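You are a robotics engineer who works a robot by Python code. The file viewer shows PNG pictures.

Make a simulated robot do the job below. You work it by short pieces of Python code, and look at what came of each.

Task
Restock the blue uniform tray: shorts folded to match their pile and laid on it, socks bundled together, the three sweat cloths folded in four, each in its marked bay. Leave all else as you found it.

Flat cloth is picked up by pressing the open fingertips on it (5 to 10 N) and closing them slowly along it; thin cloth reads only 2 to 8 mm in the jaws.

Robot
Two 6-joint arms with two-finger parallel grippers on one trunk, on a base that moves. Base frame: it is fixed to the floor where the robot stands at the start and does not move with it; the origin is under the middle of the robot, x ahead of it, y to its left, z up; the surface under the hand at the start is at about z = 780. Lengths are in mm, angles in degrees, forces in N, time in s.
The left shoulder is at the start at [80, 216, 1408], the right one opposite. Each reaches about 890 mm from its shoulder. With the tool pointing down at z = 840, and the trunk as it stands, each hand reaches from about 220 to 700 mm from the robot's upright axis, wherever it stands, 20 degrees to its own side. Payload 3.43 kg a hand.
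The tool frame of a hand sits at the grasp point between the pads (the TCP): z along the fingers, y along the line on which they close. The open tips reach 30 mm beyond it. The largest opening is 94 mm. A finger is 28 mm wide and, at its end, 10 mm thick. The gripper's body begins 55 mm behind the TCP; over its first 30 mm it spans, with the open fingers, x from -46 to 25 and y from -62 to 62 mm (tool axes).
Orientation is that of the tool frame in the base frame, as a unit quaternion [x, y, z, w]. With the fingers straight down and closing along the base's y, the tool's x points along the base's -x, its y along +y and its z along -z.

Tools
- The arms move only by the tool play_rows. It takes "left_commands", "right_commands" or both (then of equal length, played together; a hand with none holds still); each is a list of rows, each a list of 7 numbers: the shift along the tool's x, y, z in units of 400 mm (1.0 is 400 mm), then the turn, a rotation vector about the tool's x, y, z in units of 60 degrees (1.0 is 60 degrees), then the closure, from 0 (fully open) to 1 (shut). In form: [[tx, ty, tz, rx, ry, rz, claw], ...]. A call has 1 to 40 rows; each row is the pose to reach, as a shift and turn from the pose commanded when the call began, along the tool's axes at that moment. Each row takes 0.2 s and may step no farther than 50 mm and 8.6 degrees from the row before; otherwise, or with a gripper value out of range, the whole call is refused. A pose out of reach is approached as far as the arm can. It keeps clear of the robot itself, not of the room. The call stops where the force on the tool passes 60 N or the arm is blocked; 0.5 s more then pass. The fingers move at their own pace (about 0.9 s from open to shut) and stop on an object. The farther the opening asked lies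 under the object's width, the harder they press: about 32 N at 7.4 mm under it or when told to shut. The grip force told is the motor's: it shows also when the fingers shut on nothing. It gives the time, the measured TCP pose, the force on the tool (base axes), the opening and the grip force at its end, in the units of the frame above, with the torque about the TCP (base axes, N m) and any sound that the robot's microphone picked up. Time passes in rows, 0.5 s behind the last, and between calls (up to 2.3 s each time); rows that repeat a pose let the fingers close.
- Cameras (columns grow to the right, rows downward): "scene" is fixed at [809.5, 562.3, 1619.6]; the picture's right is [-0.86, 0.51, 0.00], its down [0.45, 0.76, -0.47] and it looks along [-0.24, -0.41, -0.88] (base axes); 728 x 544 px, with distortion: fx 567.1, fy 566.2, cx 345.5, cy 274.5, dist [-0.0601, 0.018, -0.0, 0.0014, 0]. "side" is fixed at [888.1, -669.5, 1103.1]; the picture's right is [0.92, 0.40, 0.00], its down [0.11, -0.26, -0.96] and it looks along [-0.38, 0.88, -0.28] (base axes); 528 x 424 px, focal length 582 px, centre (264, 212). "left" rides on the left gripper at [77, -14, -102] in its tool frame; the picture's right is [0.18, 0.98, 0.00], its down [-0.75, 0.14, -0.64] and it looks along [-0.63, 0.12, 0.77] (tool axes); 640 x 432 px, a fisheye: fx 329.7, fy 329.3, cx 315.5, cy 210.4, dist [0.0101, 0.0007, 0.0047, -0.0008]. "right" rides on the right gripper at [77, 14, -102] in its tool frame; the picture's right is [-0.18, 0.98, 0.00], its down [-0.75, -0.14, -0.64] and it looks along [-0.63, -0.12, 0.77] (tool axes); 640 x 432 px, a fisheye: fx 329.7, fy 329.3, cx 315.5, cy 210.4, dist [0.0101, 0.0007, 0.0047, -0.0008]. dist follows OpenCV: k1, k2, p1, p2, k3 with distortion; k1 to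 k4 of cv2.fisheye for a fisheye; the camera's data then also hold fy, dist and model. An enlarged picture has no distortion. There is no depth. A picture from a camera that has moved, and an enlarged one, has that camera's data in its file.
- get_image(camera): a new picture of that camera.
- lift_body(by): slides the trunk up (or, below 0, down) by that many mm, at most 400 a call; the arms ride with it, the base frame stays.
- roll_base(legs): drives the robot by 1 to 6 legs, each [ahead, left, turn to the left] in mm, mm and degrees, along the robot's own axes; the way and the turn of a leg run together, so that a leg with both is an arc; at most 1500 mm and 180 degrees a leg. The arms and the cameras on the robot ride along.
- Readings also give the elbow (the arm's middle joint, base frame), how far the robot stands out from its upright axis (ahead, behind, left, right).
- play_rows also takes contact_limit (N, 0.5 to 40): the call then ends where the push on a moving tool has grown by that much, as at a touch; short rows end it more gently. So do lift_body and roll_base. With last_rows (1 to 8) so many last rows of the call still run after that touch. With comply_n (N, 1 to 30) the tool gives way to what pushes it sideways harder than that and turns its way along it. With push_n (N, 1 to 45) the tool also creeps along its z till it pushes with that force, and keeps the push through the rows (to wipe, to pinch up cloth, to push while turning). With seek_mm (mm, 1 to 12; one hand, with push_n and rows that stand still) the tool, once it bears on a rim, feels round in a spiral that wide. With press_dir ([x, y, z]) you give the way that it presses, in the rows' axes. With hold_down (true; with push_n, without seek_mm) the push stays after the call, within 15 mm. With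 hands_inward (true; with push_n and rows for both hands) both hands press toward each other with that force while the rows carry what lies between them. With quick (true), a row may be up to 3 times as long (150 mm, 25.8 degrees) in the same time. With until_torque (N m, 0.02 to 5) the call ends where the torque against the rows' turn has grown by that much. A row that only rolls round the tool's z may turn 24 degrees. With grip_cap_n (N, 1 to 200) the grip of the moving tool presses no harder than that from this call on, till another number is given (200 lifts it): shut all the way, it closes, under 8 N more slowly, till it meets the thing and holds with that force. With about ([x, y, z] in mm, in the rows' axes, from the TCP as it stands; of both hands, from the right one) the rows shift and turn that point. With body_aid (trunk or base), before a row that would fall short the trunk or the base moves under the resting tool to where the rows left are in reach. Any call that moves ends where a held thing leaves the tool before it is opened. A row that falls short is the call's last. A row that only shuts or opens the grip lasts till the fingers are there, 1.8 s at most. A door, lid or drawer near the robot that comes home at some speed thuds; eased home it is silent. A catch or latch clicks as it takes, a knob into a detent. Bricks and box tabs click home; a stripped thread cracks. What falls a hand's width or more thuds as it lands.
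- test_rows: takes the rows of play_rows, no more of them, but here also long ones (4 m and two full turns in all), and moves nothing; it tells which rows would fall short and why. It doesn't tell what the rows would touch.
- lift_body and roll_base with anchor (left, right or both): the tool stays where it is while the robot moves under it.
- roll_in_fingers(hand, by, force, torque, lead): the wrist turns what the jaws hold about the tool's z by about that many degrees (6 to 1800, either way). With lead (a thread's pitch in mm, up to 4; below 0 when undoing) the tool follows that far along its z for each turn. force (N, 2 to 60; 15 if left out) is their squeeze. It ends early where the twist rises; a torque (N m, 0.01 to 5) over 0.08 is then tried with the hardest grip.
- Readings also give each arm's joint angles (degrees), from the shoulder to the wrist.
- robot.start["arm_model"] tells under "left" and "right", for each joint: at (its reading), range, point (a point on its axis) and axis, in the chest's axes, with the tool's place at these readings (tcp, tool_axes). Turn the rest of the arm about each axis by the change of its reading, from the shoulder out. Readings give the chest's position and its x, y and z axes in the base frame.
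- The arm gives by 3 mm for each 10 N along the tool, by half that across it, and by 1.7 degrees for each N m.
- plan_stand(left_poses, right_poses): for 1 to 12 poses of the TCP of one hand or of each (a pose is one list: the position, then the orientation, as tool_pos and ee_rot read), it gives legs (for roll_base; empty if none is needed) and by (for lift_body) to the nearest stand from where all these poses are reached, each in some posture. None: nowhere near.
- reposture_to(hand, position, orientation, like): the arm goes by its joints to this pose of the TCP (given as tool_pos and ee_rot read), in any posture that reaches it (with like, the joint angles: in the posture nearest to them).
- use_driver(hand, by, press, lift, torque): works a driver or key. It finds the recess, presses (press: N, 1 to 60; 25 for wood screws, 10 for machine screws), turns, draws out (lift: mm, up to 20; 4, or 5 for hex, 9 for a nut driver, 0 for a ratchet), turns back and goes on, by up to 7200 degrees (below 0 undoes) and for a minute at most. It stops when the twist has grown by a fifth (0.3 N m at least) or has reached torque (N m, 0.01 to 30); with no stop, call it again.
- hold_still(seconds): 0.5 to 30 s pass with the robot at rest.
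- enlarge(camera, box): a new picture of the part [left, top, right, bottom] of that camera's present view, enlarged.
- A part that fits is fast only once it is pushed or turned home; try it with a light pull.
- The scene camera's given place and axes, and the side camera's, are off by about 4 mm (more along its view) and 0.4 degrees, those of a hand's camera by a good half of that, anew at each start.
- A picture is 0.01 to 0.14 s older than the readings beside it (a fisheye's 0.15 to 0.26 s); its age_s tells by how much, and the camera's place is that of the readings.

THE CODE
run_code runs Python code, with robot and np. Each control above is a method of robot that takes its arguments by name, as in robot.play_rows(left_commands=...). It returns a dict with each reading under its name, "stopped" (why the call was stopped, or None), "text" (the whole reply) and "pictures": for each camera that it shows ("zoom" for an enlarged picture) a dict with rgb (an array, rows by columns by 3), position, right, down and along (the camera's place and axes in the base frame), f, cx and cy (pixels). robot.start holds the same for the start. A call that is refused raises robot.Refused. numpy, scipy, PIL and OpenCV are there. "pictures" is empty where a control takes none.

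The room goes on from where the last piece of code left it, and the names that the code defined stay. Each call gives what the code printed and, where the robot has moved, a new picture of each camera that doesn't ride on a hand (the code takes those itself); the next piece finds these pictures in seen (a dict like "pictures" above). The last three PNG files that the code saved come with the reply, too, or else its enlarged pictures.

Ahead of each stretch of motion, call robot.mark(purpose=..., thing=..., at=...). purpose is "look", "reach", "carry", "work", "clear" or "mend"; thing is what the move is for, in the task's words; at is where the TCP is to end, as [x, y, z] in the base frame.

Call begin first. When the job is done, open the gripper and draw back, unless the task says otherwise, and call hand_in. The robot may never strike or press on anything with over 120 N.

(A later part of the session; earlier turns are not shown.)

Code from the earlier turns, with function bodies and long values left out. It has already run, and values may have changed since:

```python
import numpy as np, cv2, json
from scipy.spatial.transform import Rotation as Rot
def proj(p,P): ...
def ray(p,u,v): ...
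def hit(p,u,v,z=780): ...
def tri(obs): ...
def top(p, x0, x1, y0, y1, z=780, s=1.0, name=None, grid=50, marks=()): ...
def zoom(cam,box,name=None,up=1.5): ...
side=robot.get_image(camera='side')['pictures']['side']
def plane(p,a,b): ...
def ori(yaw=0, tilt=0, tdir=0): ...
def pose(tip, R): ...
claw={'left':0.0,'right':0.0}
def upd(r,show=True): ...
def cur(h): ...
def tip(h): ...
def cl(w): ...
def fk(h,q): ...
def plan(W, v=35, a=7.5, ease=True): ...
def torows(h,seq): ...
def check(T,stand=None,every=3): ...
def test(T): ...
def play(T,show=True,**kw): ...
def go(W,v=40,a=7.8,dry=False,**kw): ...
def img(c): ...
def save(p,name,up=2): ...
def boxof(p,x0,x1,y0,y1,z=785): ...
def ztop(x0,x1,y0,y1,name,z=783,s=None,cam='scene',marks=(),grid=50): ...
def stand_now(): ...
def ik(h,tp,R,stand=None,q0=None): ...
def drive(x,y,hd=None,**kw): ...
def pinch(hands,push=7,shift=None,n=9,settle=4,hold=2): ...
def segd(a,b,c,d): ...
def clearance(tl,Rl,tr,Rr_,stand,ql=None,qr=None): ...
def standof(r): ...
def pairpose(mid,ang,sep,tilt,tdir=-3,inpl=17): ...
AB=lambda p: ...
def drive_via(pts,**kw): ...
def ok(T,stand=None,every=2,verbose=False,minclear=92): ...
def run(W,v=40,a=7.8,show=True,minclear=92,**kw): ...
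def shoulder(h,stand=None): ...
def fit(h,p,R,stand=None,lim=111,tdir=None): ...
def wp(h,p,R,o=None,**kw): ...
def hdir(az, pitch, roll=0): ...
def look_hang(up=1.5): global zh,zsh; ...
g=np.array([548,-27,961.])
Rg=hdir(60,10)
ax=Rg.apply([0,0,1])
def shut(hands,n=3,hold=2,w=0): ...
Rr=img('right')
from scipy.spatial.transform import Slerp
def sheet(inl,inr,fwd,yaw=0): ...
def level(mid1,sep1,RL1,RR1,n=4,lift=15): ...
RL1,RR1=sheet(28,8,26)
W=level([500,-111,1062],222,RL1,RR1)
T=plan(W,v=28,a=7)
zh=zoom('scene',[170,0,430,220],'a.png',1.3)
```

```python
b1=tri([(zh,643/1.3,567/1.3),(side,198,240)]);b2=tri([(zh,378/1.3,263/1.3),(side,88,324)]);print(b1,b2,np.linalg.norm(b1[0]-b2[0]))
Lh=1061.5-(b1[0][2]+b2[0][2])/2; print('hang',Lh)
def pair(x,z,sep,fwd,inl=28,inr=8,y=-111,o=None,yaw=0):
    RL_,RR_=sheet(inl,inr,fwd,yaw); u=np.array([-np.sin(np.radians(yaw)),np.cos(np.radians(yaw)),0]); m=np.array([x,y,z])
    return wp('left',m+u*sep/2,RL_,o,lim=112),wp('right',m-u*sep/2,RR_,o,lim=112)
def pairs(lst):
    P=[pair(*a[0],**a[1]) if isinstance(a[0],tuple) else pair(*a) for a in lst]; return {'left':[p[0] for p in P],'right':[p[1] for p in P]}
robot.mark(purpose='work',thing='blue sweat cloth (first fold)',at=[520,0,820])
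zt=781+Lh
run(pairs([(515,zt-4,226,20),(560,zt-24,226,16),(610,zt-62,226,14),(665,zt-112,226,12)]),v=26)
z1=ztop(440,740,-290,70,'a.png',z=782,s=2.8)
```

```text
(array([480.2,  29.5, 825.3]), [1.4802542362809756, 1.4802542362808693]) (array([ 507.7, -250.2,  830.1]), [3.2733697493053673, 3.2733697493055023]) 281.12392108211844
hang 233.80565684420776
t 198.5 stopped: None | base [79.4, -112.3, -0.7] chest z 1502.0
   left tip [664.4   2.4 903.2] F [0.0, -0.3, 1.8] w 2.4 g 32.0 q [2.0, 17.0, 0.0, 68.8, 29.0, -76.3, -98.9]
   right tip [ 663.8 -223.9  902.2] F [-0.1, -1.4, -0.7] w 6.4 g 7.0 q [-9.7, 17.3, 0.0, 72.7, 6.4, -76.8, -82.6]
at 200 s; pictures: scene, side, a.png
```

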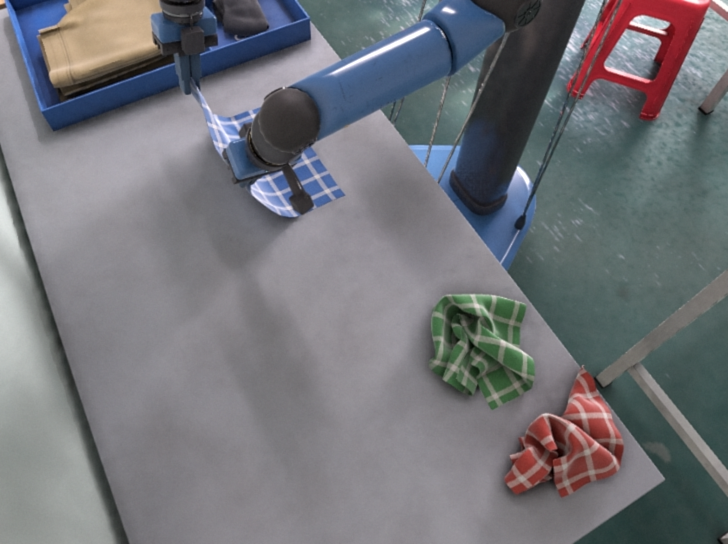

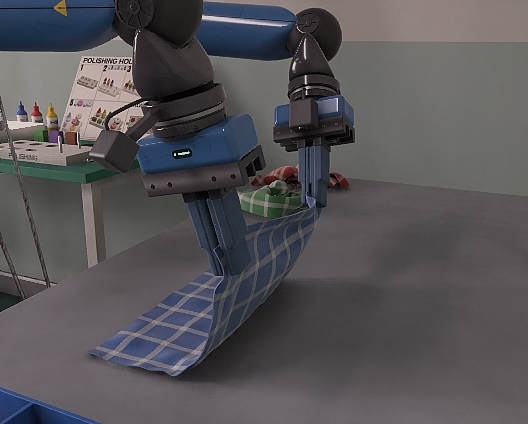

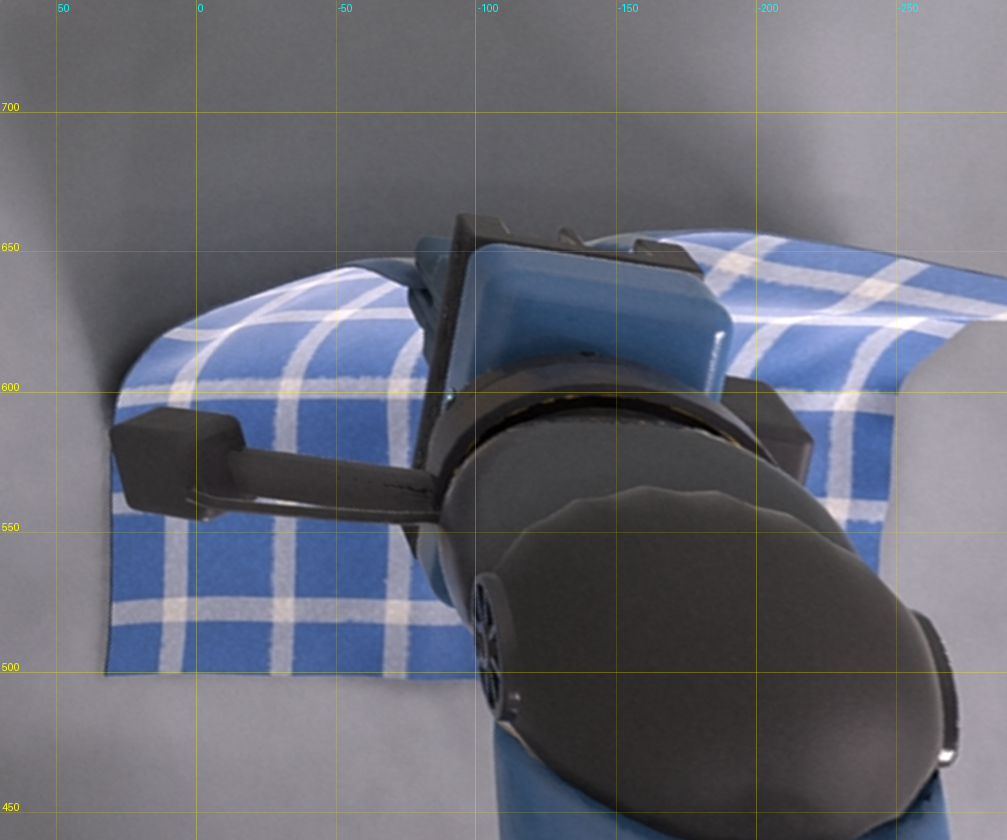

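```python
print(hit(side,88,353,782),hit(seen['scene'],345,195,782))
run(pairs([(622,893,226,18),(575,855,226,26,24),(540,815,226,32,22),(528,801,226,34,20)]),v=24)
L=img('left');Rr=img('right');save(L,'l.png',1.2);save(Rr,'r.png',1.2)
```

```text
[ 491.4 -232.5  782. ] [498.8  31.6 782. ]
t 205.8 stopped: None | base [79.3, -112.3, -0.7] chest z 1502.0
   left tip [527.8   1.7 801.3] F [0.2, -0.2, 0.7] w 2.4 g 32.3 q [-3.8, -11.9, 0.0, 79.6, 30.4, -36.7, -111.6]
   right tip [ 528.5 -222.9  802.4] F [-2.8, -2.3, 1.0] w 6.4 g 6.4 q [-18.0, -11.4, 0.0, 81.4, -3.1, -35.7, -73.2]
at 208 s; pictures: scene, side, l.png, r.png
```

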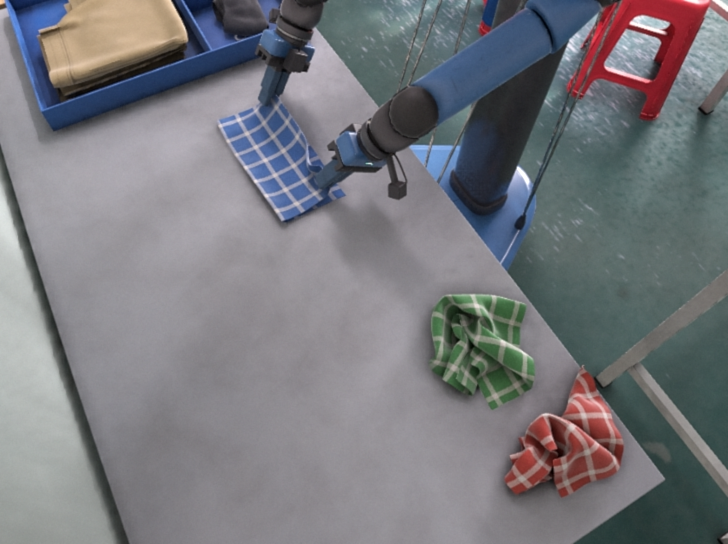

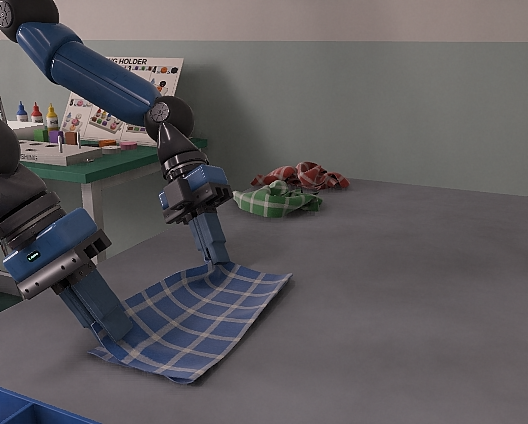

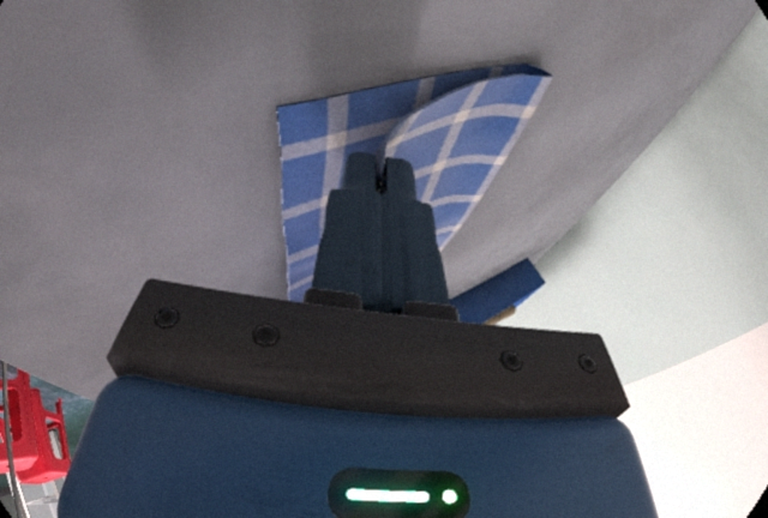

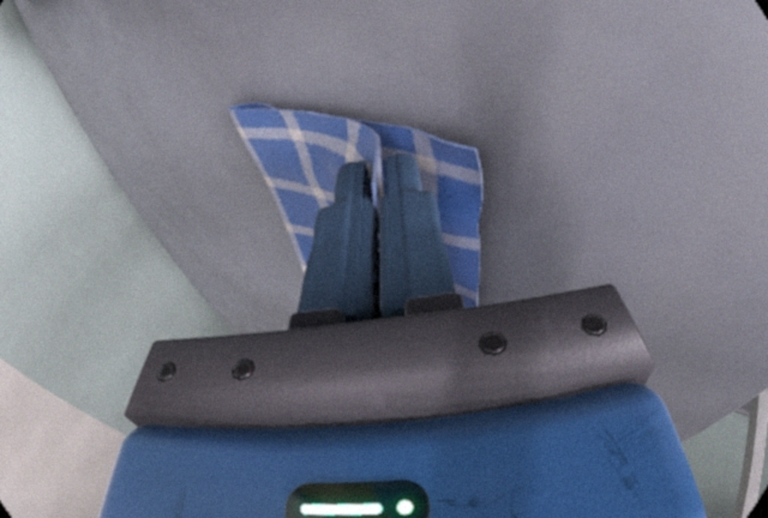

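```python
robot.mark(purpose='clear',thing='blue sweat cloth',at=[563,-107,880])
W=pairs([((528,802,226,34,20),dict(o=18)),((505,822,232,34,20),dict(o=30)),((490,868,245,25,14),dict(o=45))])
W['left']+= [wp('left',[500,150,940],ori(-45),50),wp('left',[520,330,960],ori(0),50)]
W['right']+=[wp('right',[525,-180,885],ori(45),50),wp('right',[563,-107,870],ori(0),52)]
run(W,v=36)
Rr=img('right');save(Rr,'r.png',1.3)
z1=ztop(440,700,-290,70,'a.png',z=784,s=2.6)
```

```text
t 212.8 stopped: None | base [79.3, -112.3, -0.7] chest z 1502.0
   left tip [518.6 331.1 959.6] F [0.0, -0.8, 0.9] w 48.2 g 0.1 q [33.7, 10.9, 0.0, 93.3, -0.1, -104.2, -32.8]
   right tip [ 562.5 -107.5  870.2] F [0.9, -0.5, 1.8] w 51.2 g 0.1 q [-29.7, 17.6, 0.0, 67.7, -0.2, -85.2, 29.4]
at 213 s; pictures: scene, side, r.png, a.png
```

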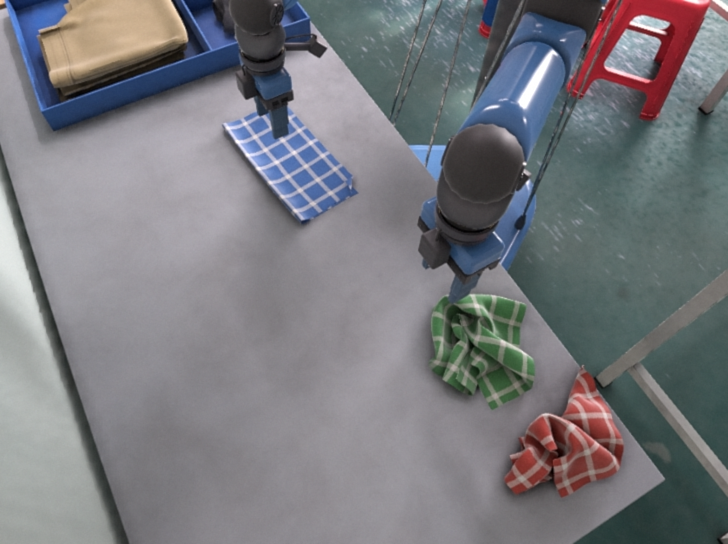

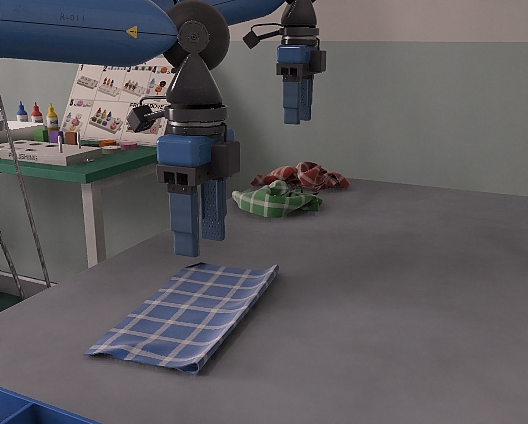

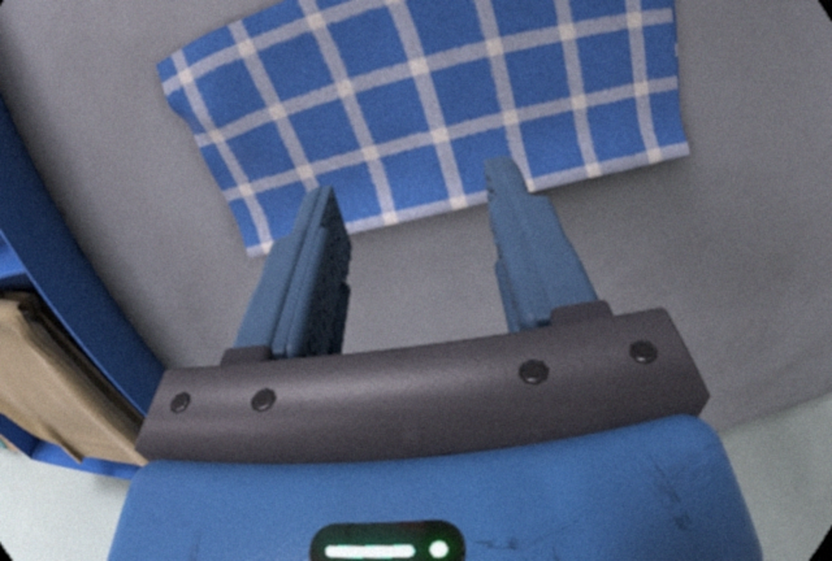

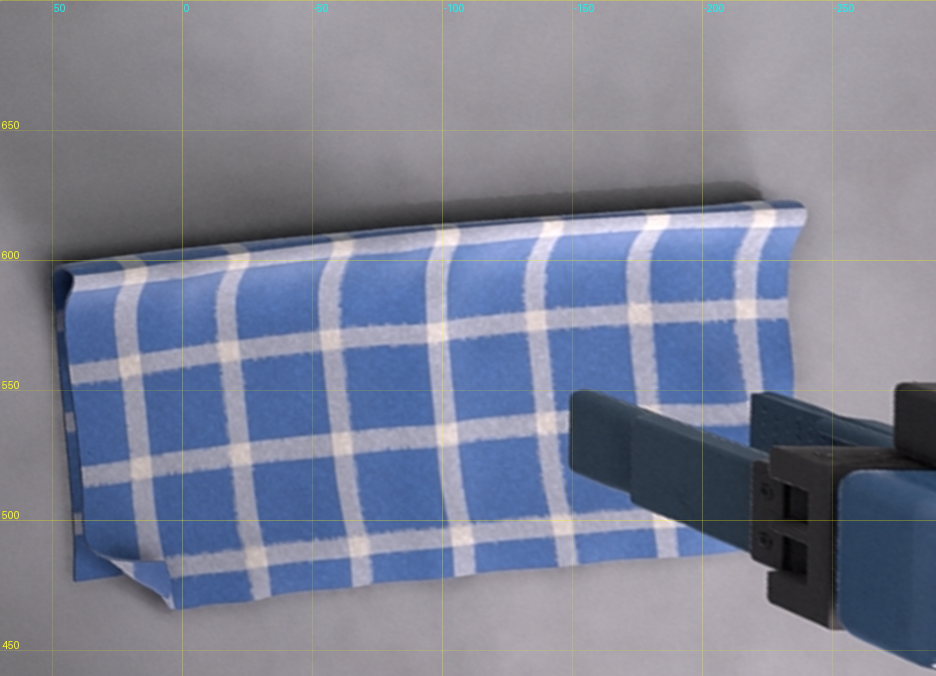

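```python
robot.mark(purpose='reach',thing='blue sweat cloth (middle)',at=[545,-99,813])
run({'right':[([547,-100,820],ori(4),52),([545,-99,785.5],ori(5),52)]},v=26,show=False)
r=pinch(['right'],8,None,n=9,settle=3,hold=2)
Rr=img('right');save(Rr,'r0.png',1.0)
robot.mark(purpose='carry',thing='blue sweat cloth',at=[446,-650,830])
run({'right':[([545,-102,850],None,None),wp('right',[530,-170,960],ori(3))]},v=30)
Rr=img('right');save(Rr,'r.png',1.0)
pc=zoom('side',[0,80,300,380],'b.png',1.4)
```

```text
t 217.9 stopped: None | base [79.3, -112.3, -0.7] chest z 1502.1
   left tip [518.  330.8 959.8] F [0.8, 0.7, 1.8] w 48.2 g 0.0 q [33.6, 10.8, 0.0, 93.3, -0.1, -104.1, -32.8]
   right tip [546.  -98.3 782.1] F [-2.0, -0.3, 10.0] w 10.4 g 31.1 q [-31.6, 23.0, 0.0, 42.4, 0.1, -65.1, 25.8]
t 220.2 stopped: None | base [79.3, -112.3, -0.7] chest z 1502.0
   left tip [518.2 331.  959.5] F [0.1, 0.1, 2.1] w 48.2 g 0.1 q [33.6, 10.8, 0.0, 93.3, -0.1, -104.1, -32.8]
   right tip [ 529.5 -170.6  957.2] F [-0.9, -0.2, 0.3] w 10.2 g 30.6 q [-23.8, 7.9, 0.0, 96.7, 0.3, -104.9, 20.0]
at 222 s; pictures: scene, side, r0.png, r.png, b.png
```

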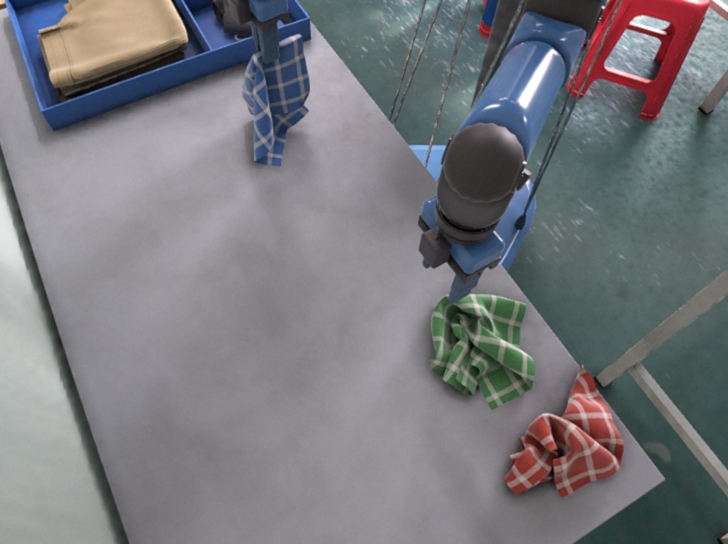

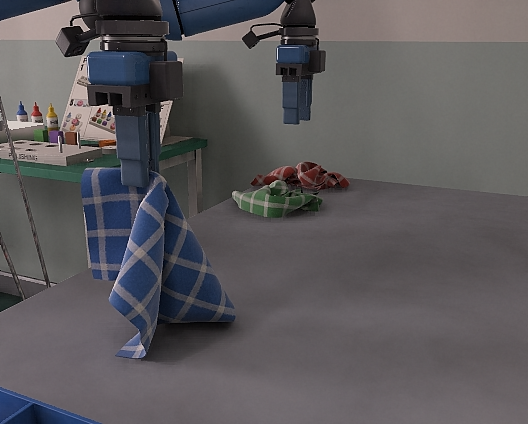

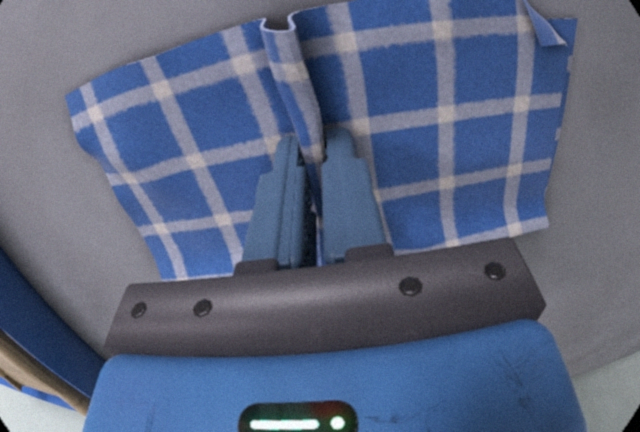

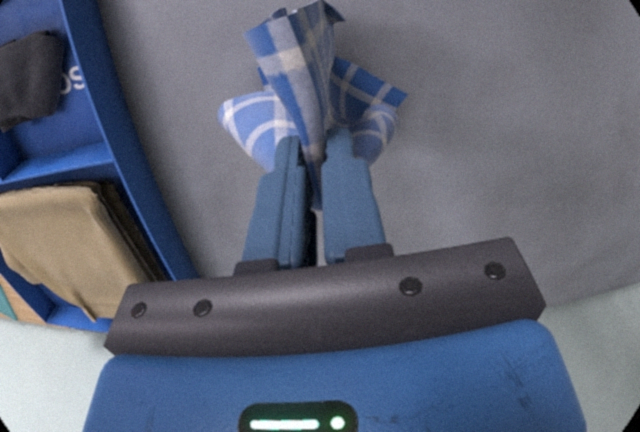

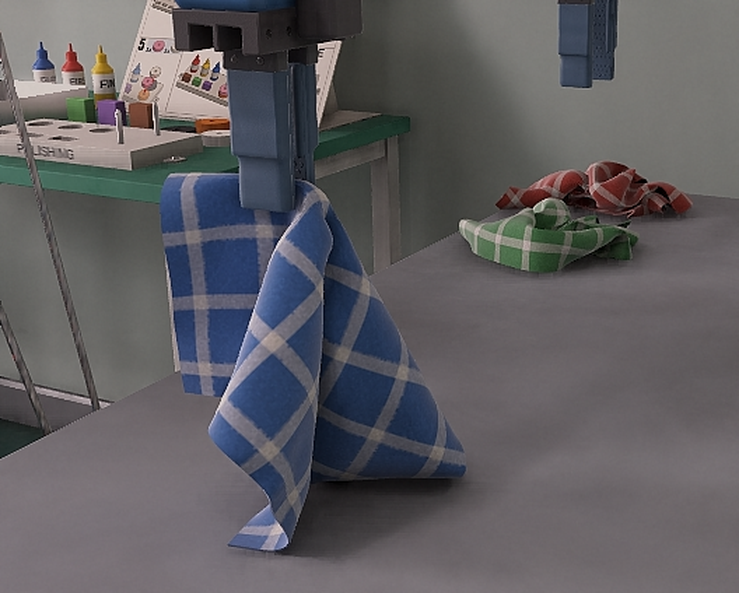

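```python
z1=zoom('right',[230,60,410,280],'a.png',1.3)
z2=zoom('scene',[225,20,330,180],'b.png',1.7)
z3s=zoom('side',[60,140,260,370],'c.png',2)
```

```text
at 222 s; pictures: a.png, b.png, c.png
```

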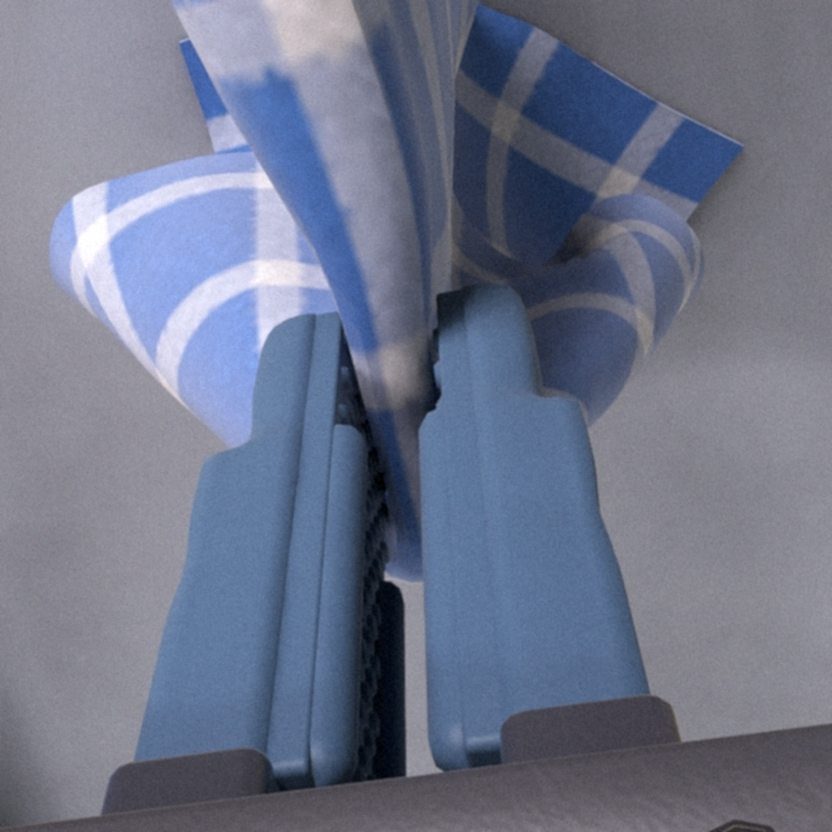

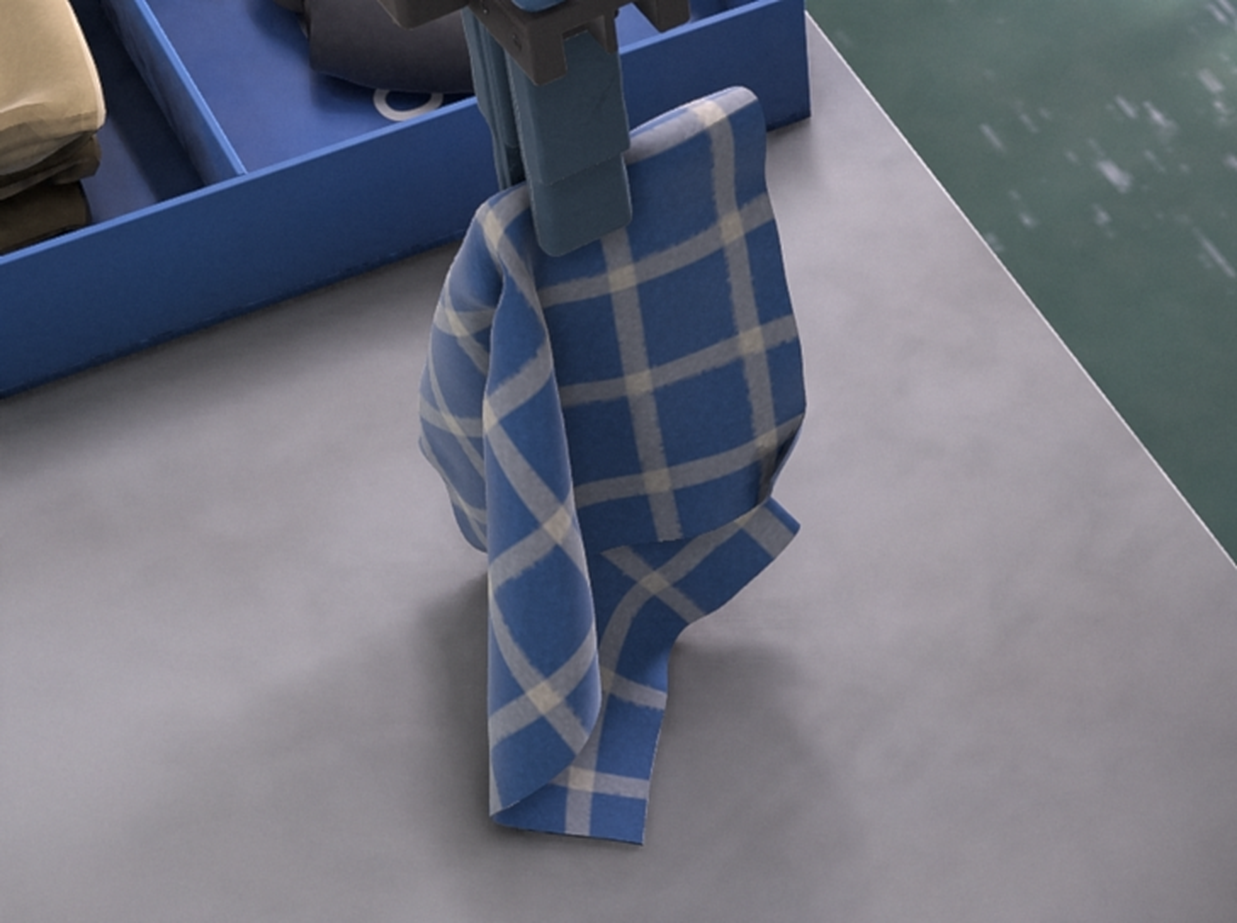

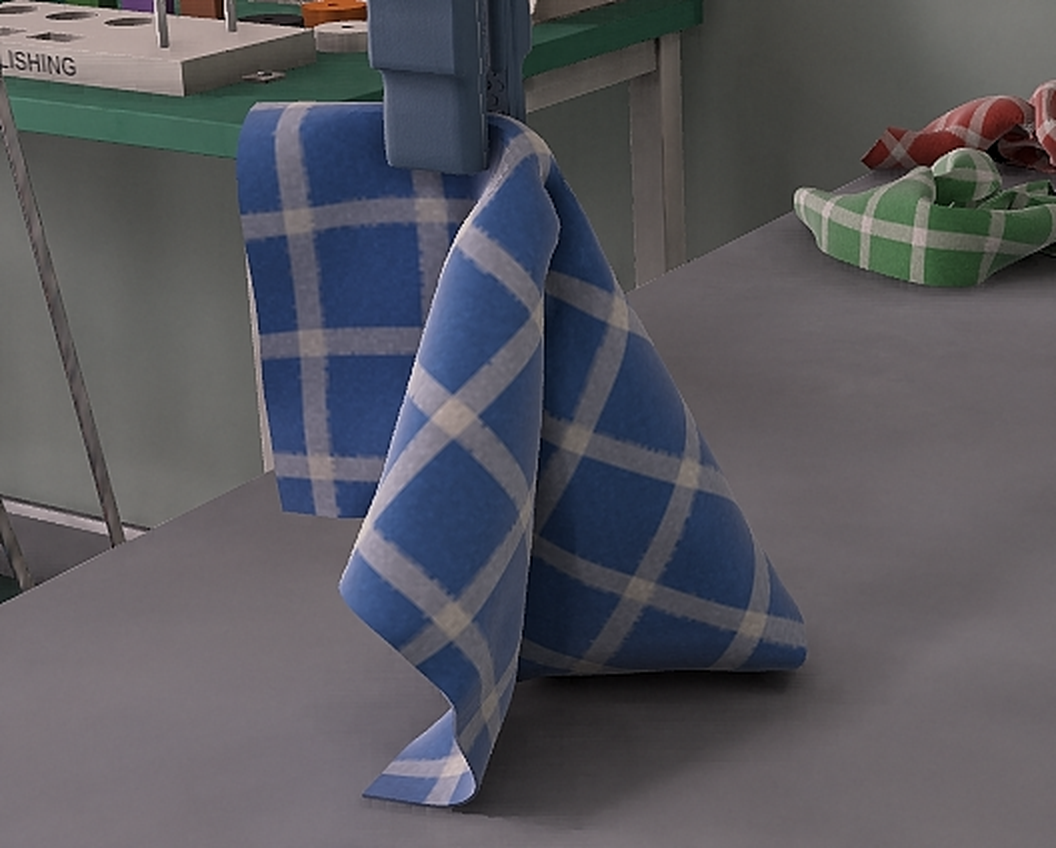

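```python
print('left corner',hit(z2,643/1.7,843/1.7,783),'right corner',hit(z2,800/1.7,527/1.7,783),hit(z3s,362/2,797/2,783))
robot.mark(purpose='mend',thing='blue sweat cloth (lay out again)',at=[680,-150,830])
run({'right':[wp('right',[590,-162,925],ori(3)),wp('right',[660,-152,850],ori(3)),wp('right',[700,-148,812],ori(3,20))]},v=28,show=False)
run({'right':[(None,None,40),wp('right',[690,-165,860],ori(10,18),46),wp('right',[590,-270,900],ori(40),44)]},v=36)
z1=ztop(420,800,-320,60,'a.png',z=784,s=2.6)
```

```text
left corner [568.6 -86.2 783. ] right corner [ 455.9 -183.8  783. ] [ 523.3 -227.7  783. ]
t 227.4 stopped: None | base [79.3, -112.3, -0.7] chest z 1502.0
   left tip [518.4 331.  959.4] F [1.9, 0.1, 1.7] w 48.2 g 0.1 q [33.6, 10.8, 0.0, 93.3, -0.1, -104.1, -32.8]
   right tip [ 589.1 -270.1  899.7] F [-0.3, -0.6, 0.4] w 44.2 g 0.0 q [-8.5, 12.2, 0.0, 80.8, 0.1, -92.7, -31.9]
at 227 s; pictures: scene, side, a.png
```

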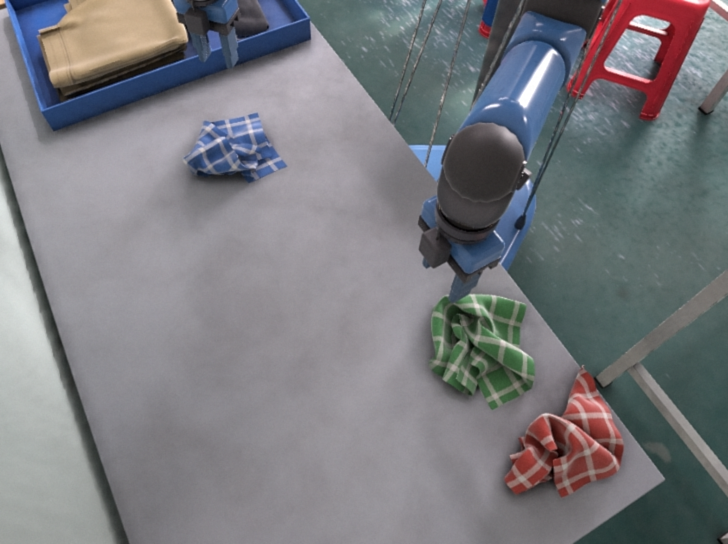

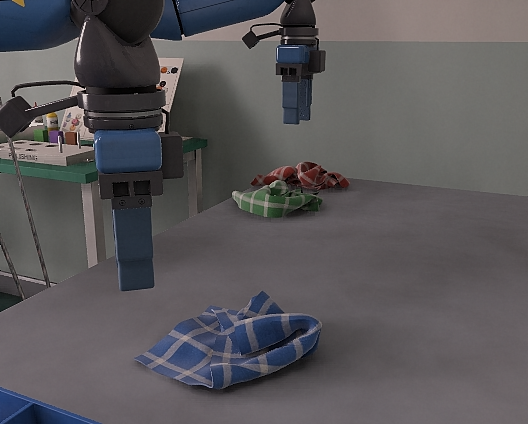

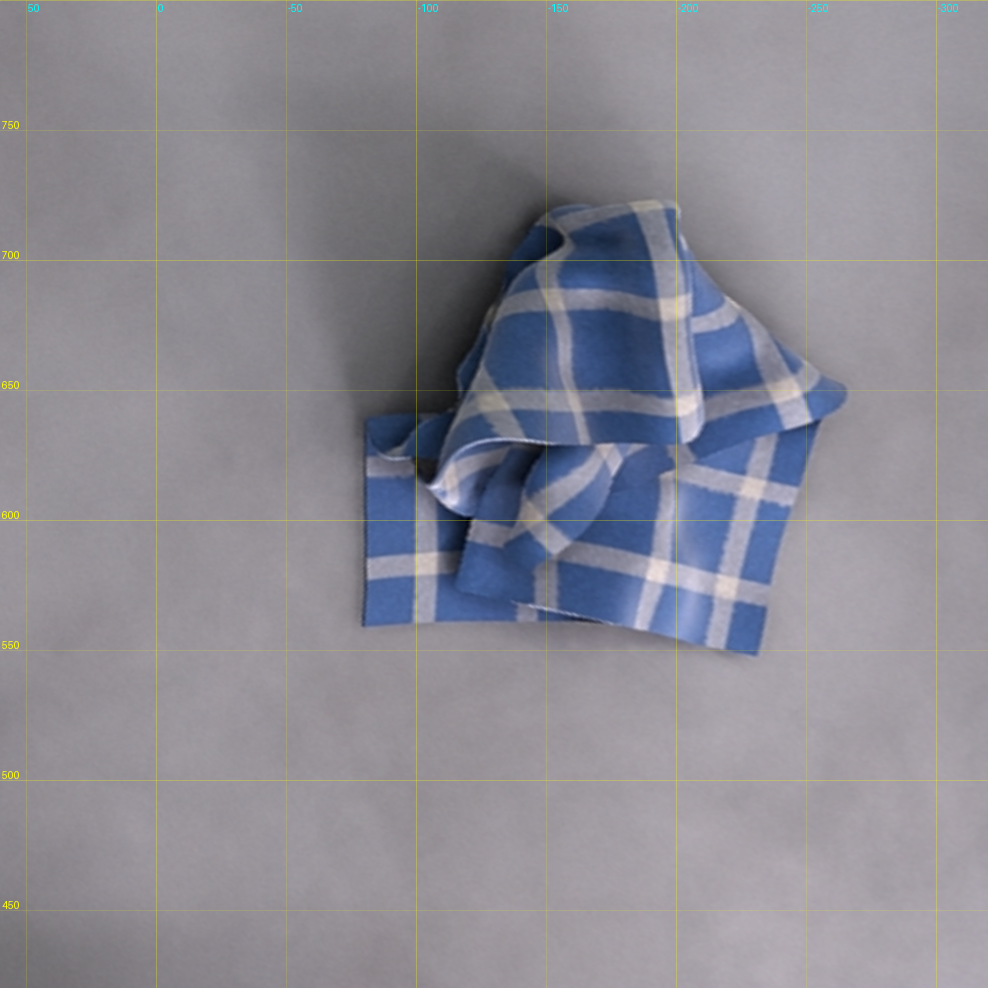

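```python
def dirv(a): return np.array([np.cos(np.radians(a)),np.sin(np.radians(a)),0])
cR=np.array([547.5,-231.5,784.5]); gR=cR+dirv(33)*15
robot.mark(purpose='mend',thing='blue sweat cloth (right corner)',at=list(gR+[0,0,28]))
run({'right':[wp('right',gR+[8,-10,60],ori(95),43),(gR+[0,0,20],ori(123),43),(gR,ori(123),43)],
     'left':[wp('left',[530,230,930],ori(-55),43),wp('left',[550,120,900],ori(-110),43),wp('left',[555,80,885],ori(-125),43)]},v=36,show=False)
pinch(['right'],7,None,n=8,settle=3,hold=2)
Rr=img('right');save(Rr,'r.png',1.0)
run({'right':[(gR+[-2,-20,22],None,None),wp('right',gR+[-6,-82,35],ori(105,12,90))],
     'left':[wp('left',[560,20,865],ori(-135),43),wp('left',[570,-88,830],ori(-135),43)]},v=30)
L=img('left');save(L,'l.png',1.3)
```

```text
t 235.4 stopped: None | base [79.3, -112.3, -0.7] chest z 1502.0
   left tip [555.1  79.  886. ] F [0.1, 0.4, -0.8] w 42.2 g 0.0 q [-2.6, 5.5, 0.0, 86.9, 0.0, -92.3, -122.0]
   right tip [ 561.3 -223.3  781.6] F [0.5, -1.5, 5.9] w 2.0 g 32.0 q [-15.7, 14.7, 0.0, 55.1, -0.2, -69.4, -107.7]
t 237.3 stopped: None | base [79.3, -112.3, -0.7] chest z 1502.0
   left tip [570.3 -88.  830.3] F [1.1, 1.2, -0.1] w 42.2 g 0.1 q [-24.5, 17.4, 0.0, 60.7, -0.2, -78.1, -109.7]
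   right tip [ 553.1 -306.2  816.5] F [-1.5, -0.1, 0.3] w 1.8 g 31.6 q [3.0, 8.8, 0.0, 69.0, 12.2, -79.3, -111.3]
at 238 s; pictures: scene, side, r.png, l.png
```

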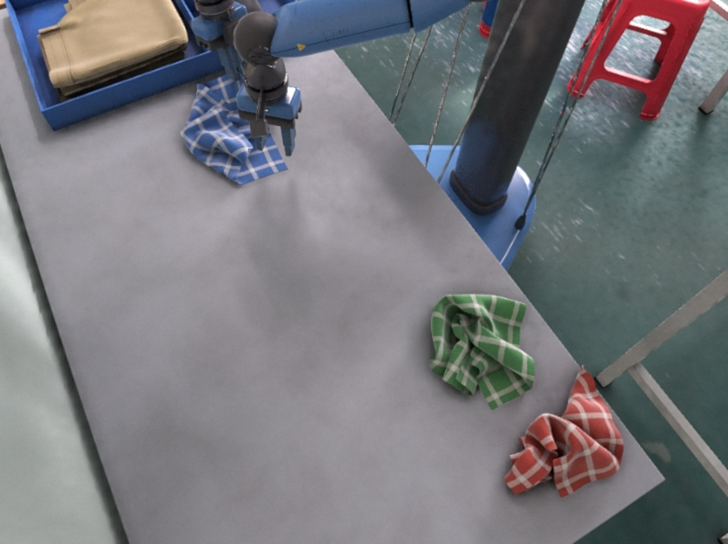

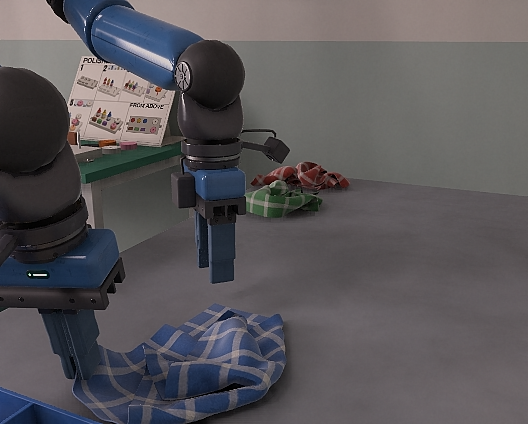

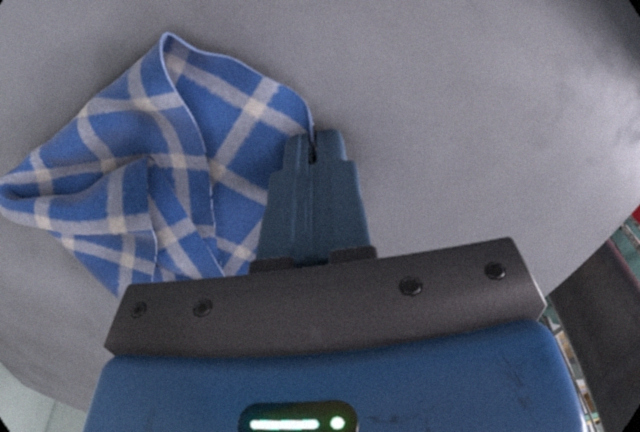

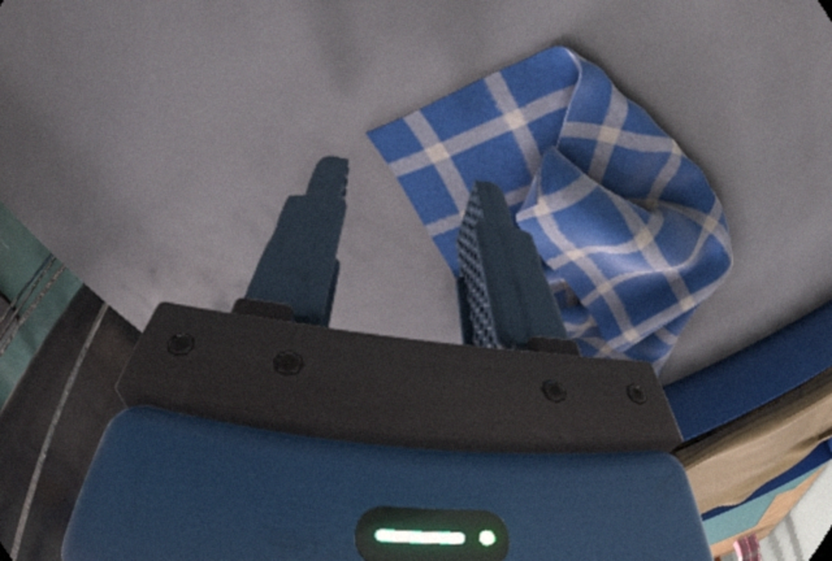

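```python
cL=hit(L,367/1.3,133/1.3,782); s1=hit(L,437/1.3,153/1.3,782); print(cL,s1,hit(L,540/1.3,52/1.3,783),hit(L,440/1.3,250/1.3,783))
gL=cL+dirv(-43)*15; gL[2]=784.5
robot.mark(purpose='mend',thing='blue sweat cloth (left corner)',at=list(gL+[0,0,28]))
run({'left':[(gL+[0,0,15],ori(-133),43),(gL,None,43)]},v=20,show=False)
pinch(['left'],7,None,n=8,settle=3,hold=2)
robot.mark(purpose='mend',thing='blue sweat cloth (spread)',at=[500,0,1090])
W={'left':[wp('left',[572,-80,860],ori(-115,10,-90))],'right':[wp('right',[562,-300,865],ori(98,14,90))]}
P=pairs([((560,980,228,12,22,22),dict(y=-150)),((500,1058,230,22,26,26),dict(y=-115))])
for h in W: W[h]+=P[h]
run(W,v=34)
zh=zoom('scene',[170,0,430,220],'a.png',1.2)
```

```text
[559.7 -68.9 782. ] [579.9 -94.7 782. ] [642.1 -77.5 783. ] [ 552.1 -141.5  783. ]
t 242.3 stopped: None | base [79.3, -112.3, -0.7] chest z 1502.1
   left tip [572.9 -79.6 781.3] F [-0.5, 1.0, 6.8] w 1.8 g 32.0 q [-23.2, 22.1, 0.0, 43.6, 0.1, -65.5, -109.0]
   right tip [ 553.2 -306.3  816.7] F [-1.7, -0.4, 0.9] w 1.8 g 31.5 q [2.9, 8.9, 0.0, 68.9, 12.1, -79.2, -111.3]
t 245.2 stopped: None | base [79.3, -112.3, -0.7] chest z 1502.0
   left tip [ 499.4    1.  1054.6] F [0.1, -1.2, 0.1] w 1.6 g 32.5 q [1.2, -12.8, 0.0, 129.7, 26.3, -95.0, -88.3]
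   right tip [ 500.2 -230.  1057.6] F [-1.5, -1.4, 0.8] w 1.8 g 32.3 q [-0.1, -11.7, 0.0, 129.4, 26.3, -95.5, -87.7]
at 246 s; pictures: scene, side, a.png
```

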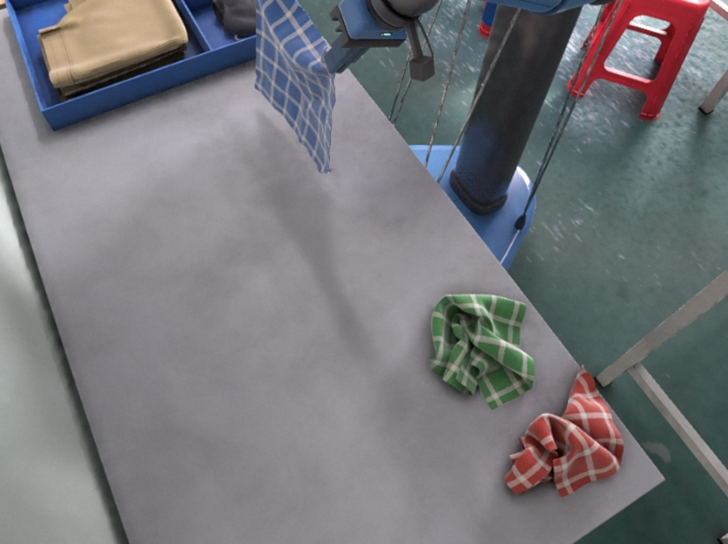

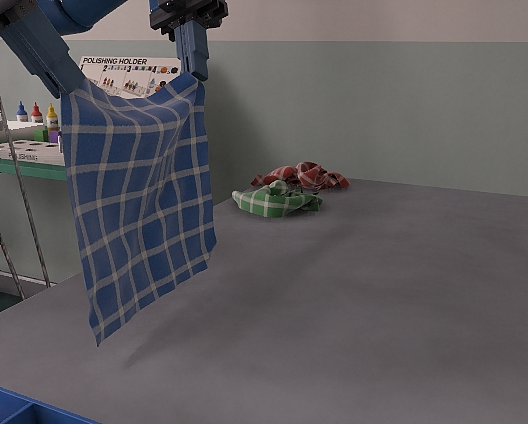

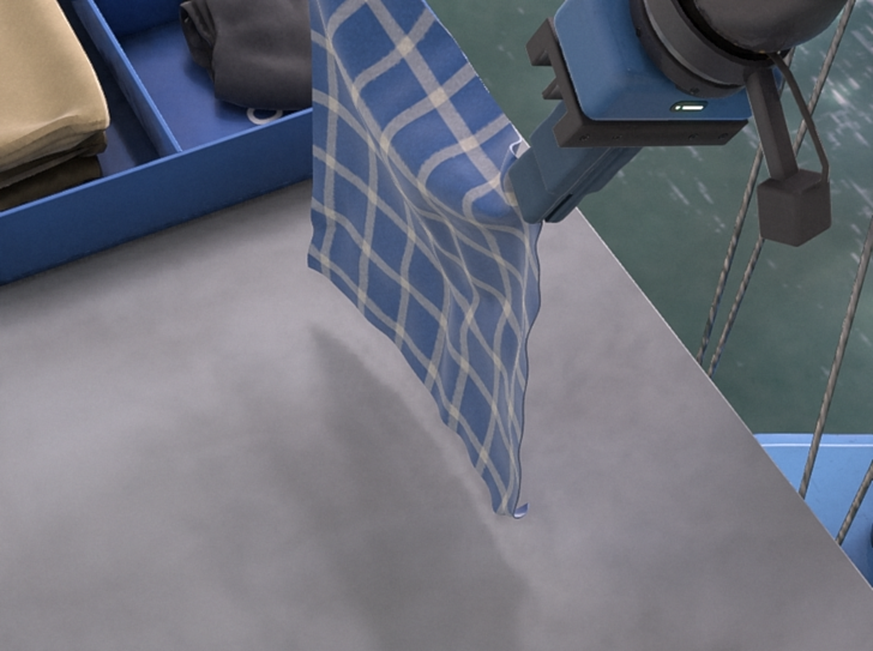

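```python
b2=tri([(zh,308/1.2,268/1.2),(side,98,347)]);print(b2); Lh=1057-b2[0][2]; zt=781+Lh; print(Lh)
robot.mark(purpose='work',thing='blue sweat cloth (first fold)',at=[520,0,820])
k=dict(y=-115)
run(pairs([((512,zt-2,241,20,26,26),k),((558,zt-24,241,16,26,26),k),((610,zt-64,241,14,26,26),k),((668,zt-118,241,12,26,26),k)]),v=26)
z1=ztop(440,700,-290,70,'a.png',z=782,s=2.4)
Rr=img('right');save(Rr,'r.png',1.1)
```

```text
(array([ 532.7, -262.9,  813.9]), [0.3658343174779607, 0.3658343174779814])
243.0944752294646
t 249.9 stopped: None | base [79.4, -112.3, -0.7] chest z 1502.0
   left tip [668.5   5.5 906.1] F [-1.3, -0.4, 0.2] w 1.6 g 32.3 q [1.6, 17.4, 0.0, 69.3, 27.1, -76.7, -98.0]
   right tip [ 669.4 -235.2  907.5] F [-2.1, -1.8, 1.3] w 1.8 g 31.8 q [0.4, 18.1, 0.0, 68.5, 27.2, -76.2, -98.0]
at 250 s; pictures: scene, side, a.png, r.png
```

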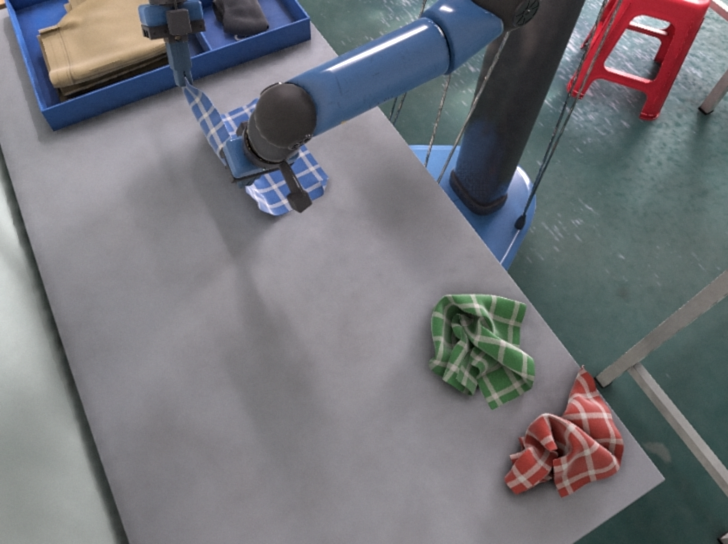

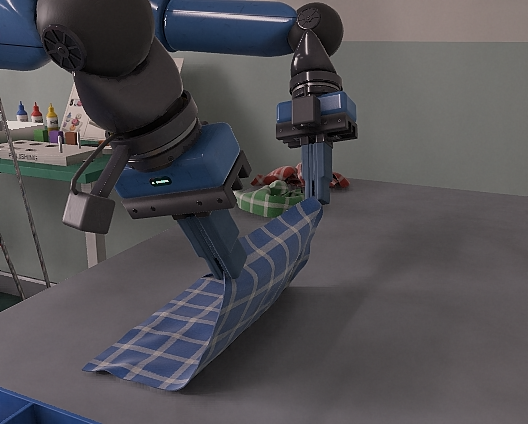

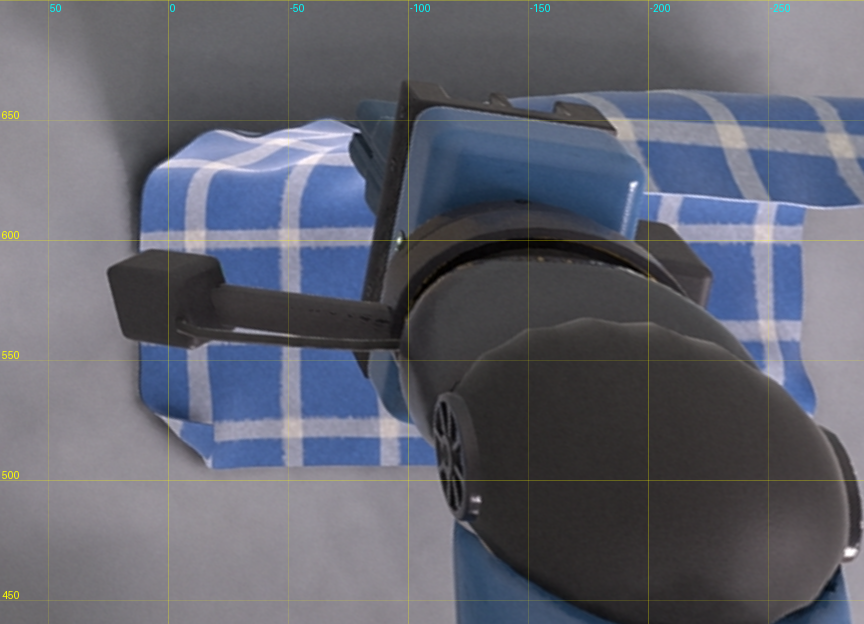

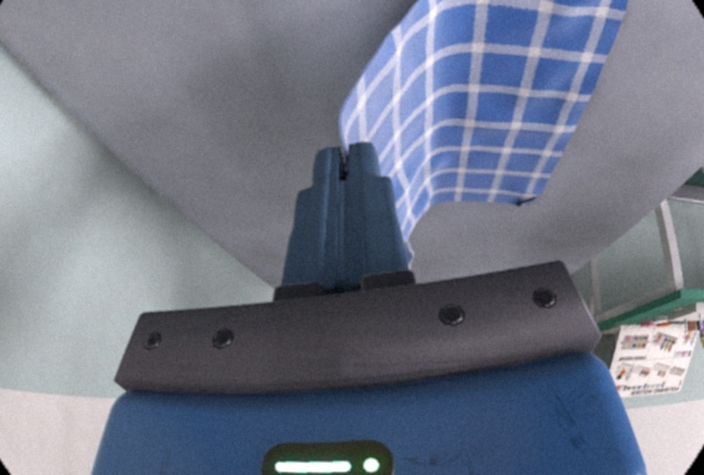

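```python
k=dict(y=-126.5)
run(pairs([((628,897,241,18,24,24),dict(y=-120)),((583,858,241,26,22,22),k),((550,817,241,30,20,20),k),((537,802,241,32,20,20),k)]),v=24,show=False)
def release(hands,w,n=4,dz=0):
    T={h:[(cur(h)[0]+[0,0,dz],cur(h)[1],cl(w))]*n for h in hands}; return play(T,show=False)
robot.mark(purpose='clear',thing='blue sweat cloth',at=[570,-127,880])
release(['left','right'],22,3,1.5)
W=pairs([((515,818,246,32,20,20),dict(o=30,y=-126.5)),((495,868,255,25,14,14),dict(o=45,y=-126.5))])
W['left']+= [wp('left',[500,150,940],ori(-45),50),wp('left',[520,330,960],ori(0),50)]
W['right']+=[wp('right',[525,-200,890],ori(45),55),wp('right',[560,-135,875],ori(0),62)]
run(W,v=36)
Rr=img('right');save(Rr,'r.png',1.3)
z1=ztop(440,700,-300,60,'a.png',z=784,s=2.6)
```

```text
t 257.3 stopped: None | base [79.3, -112.3, -0.7] chest z 1502.0
   left tip [519.2 330.3 959.7] F [1.3, -0.7, -0.5] w 50.8 g 0.1 q [33.8, 10.9, 0.0, 93.2, 0.4, -104.1, -33.1]
   right tip [ 560.7 -135.   875.2] F [-0.9, -0.9, 0.9] w 61.0 g 0.1 q [-26.6, 15.0, 0.0, 72.4, 0.1, -87.4, 26.1]
at 257 s; pictures: scene, side, r.png, a.png
```

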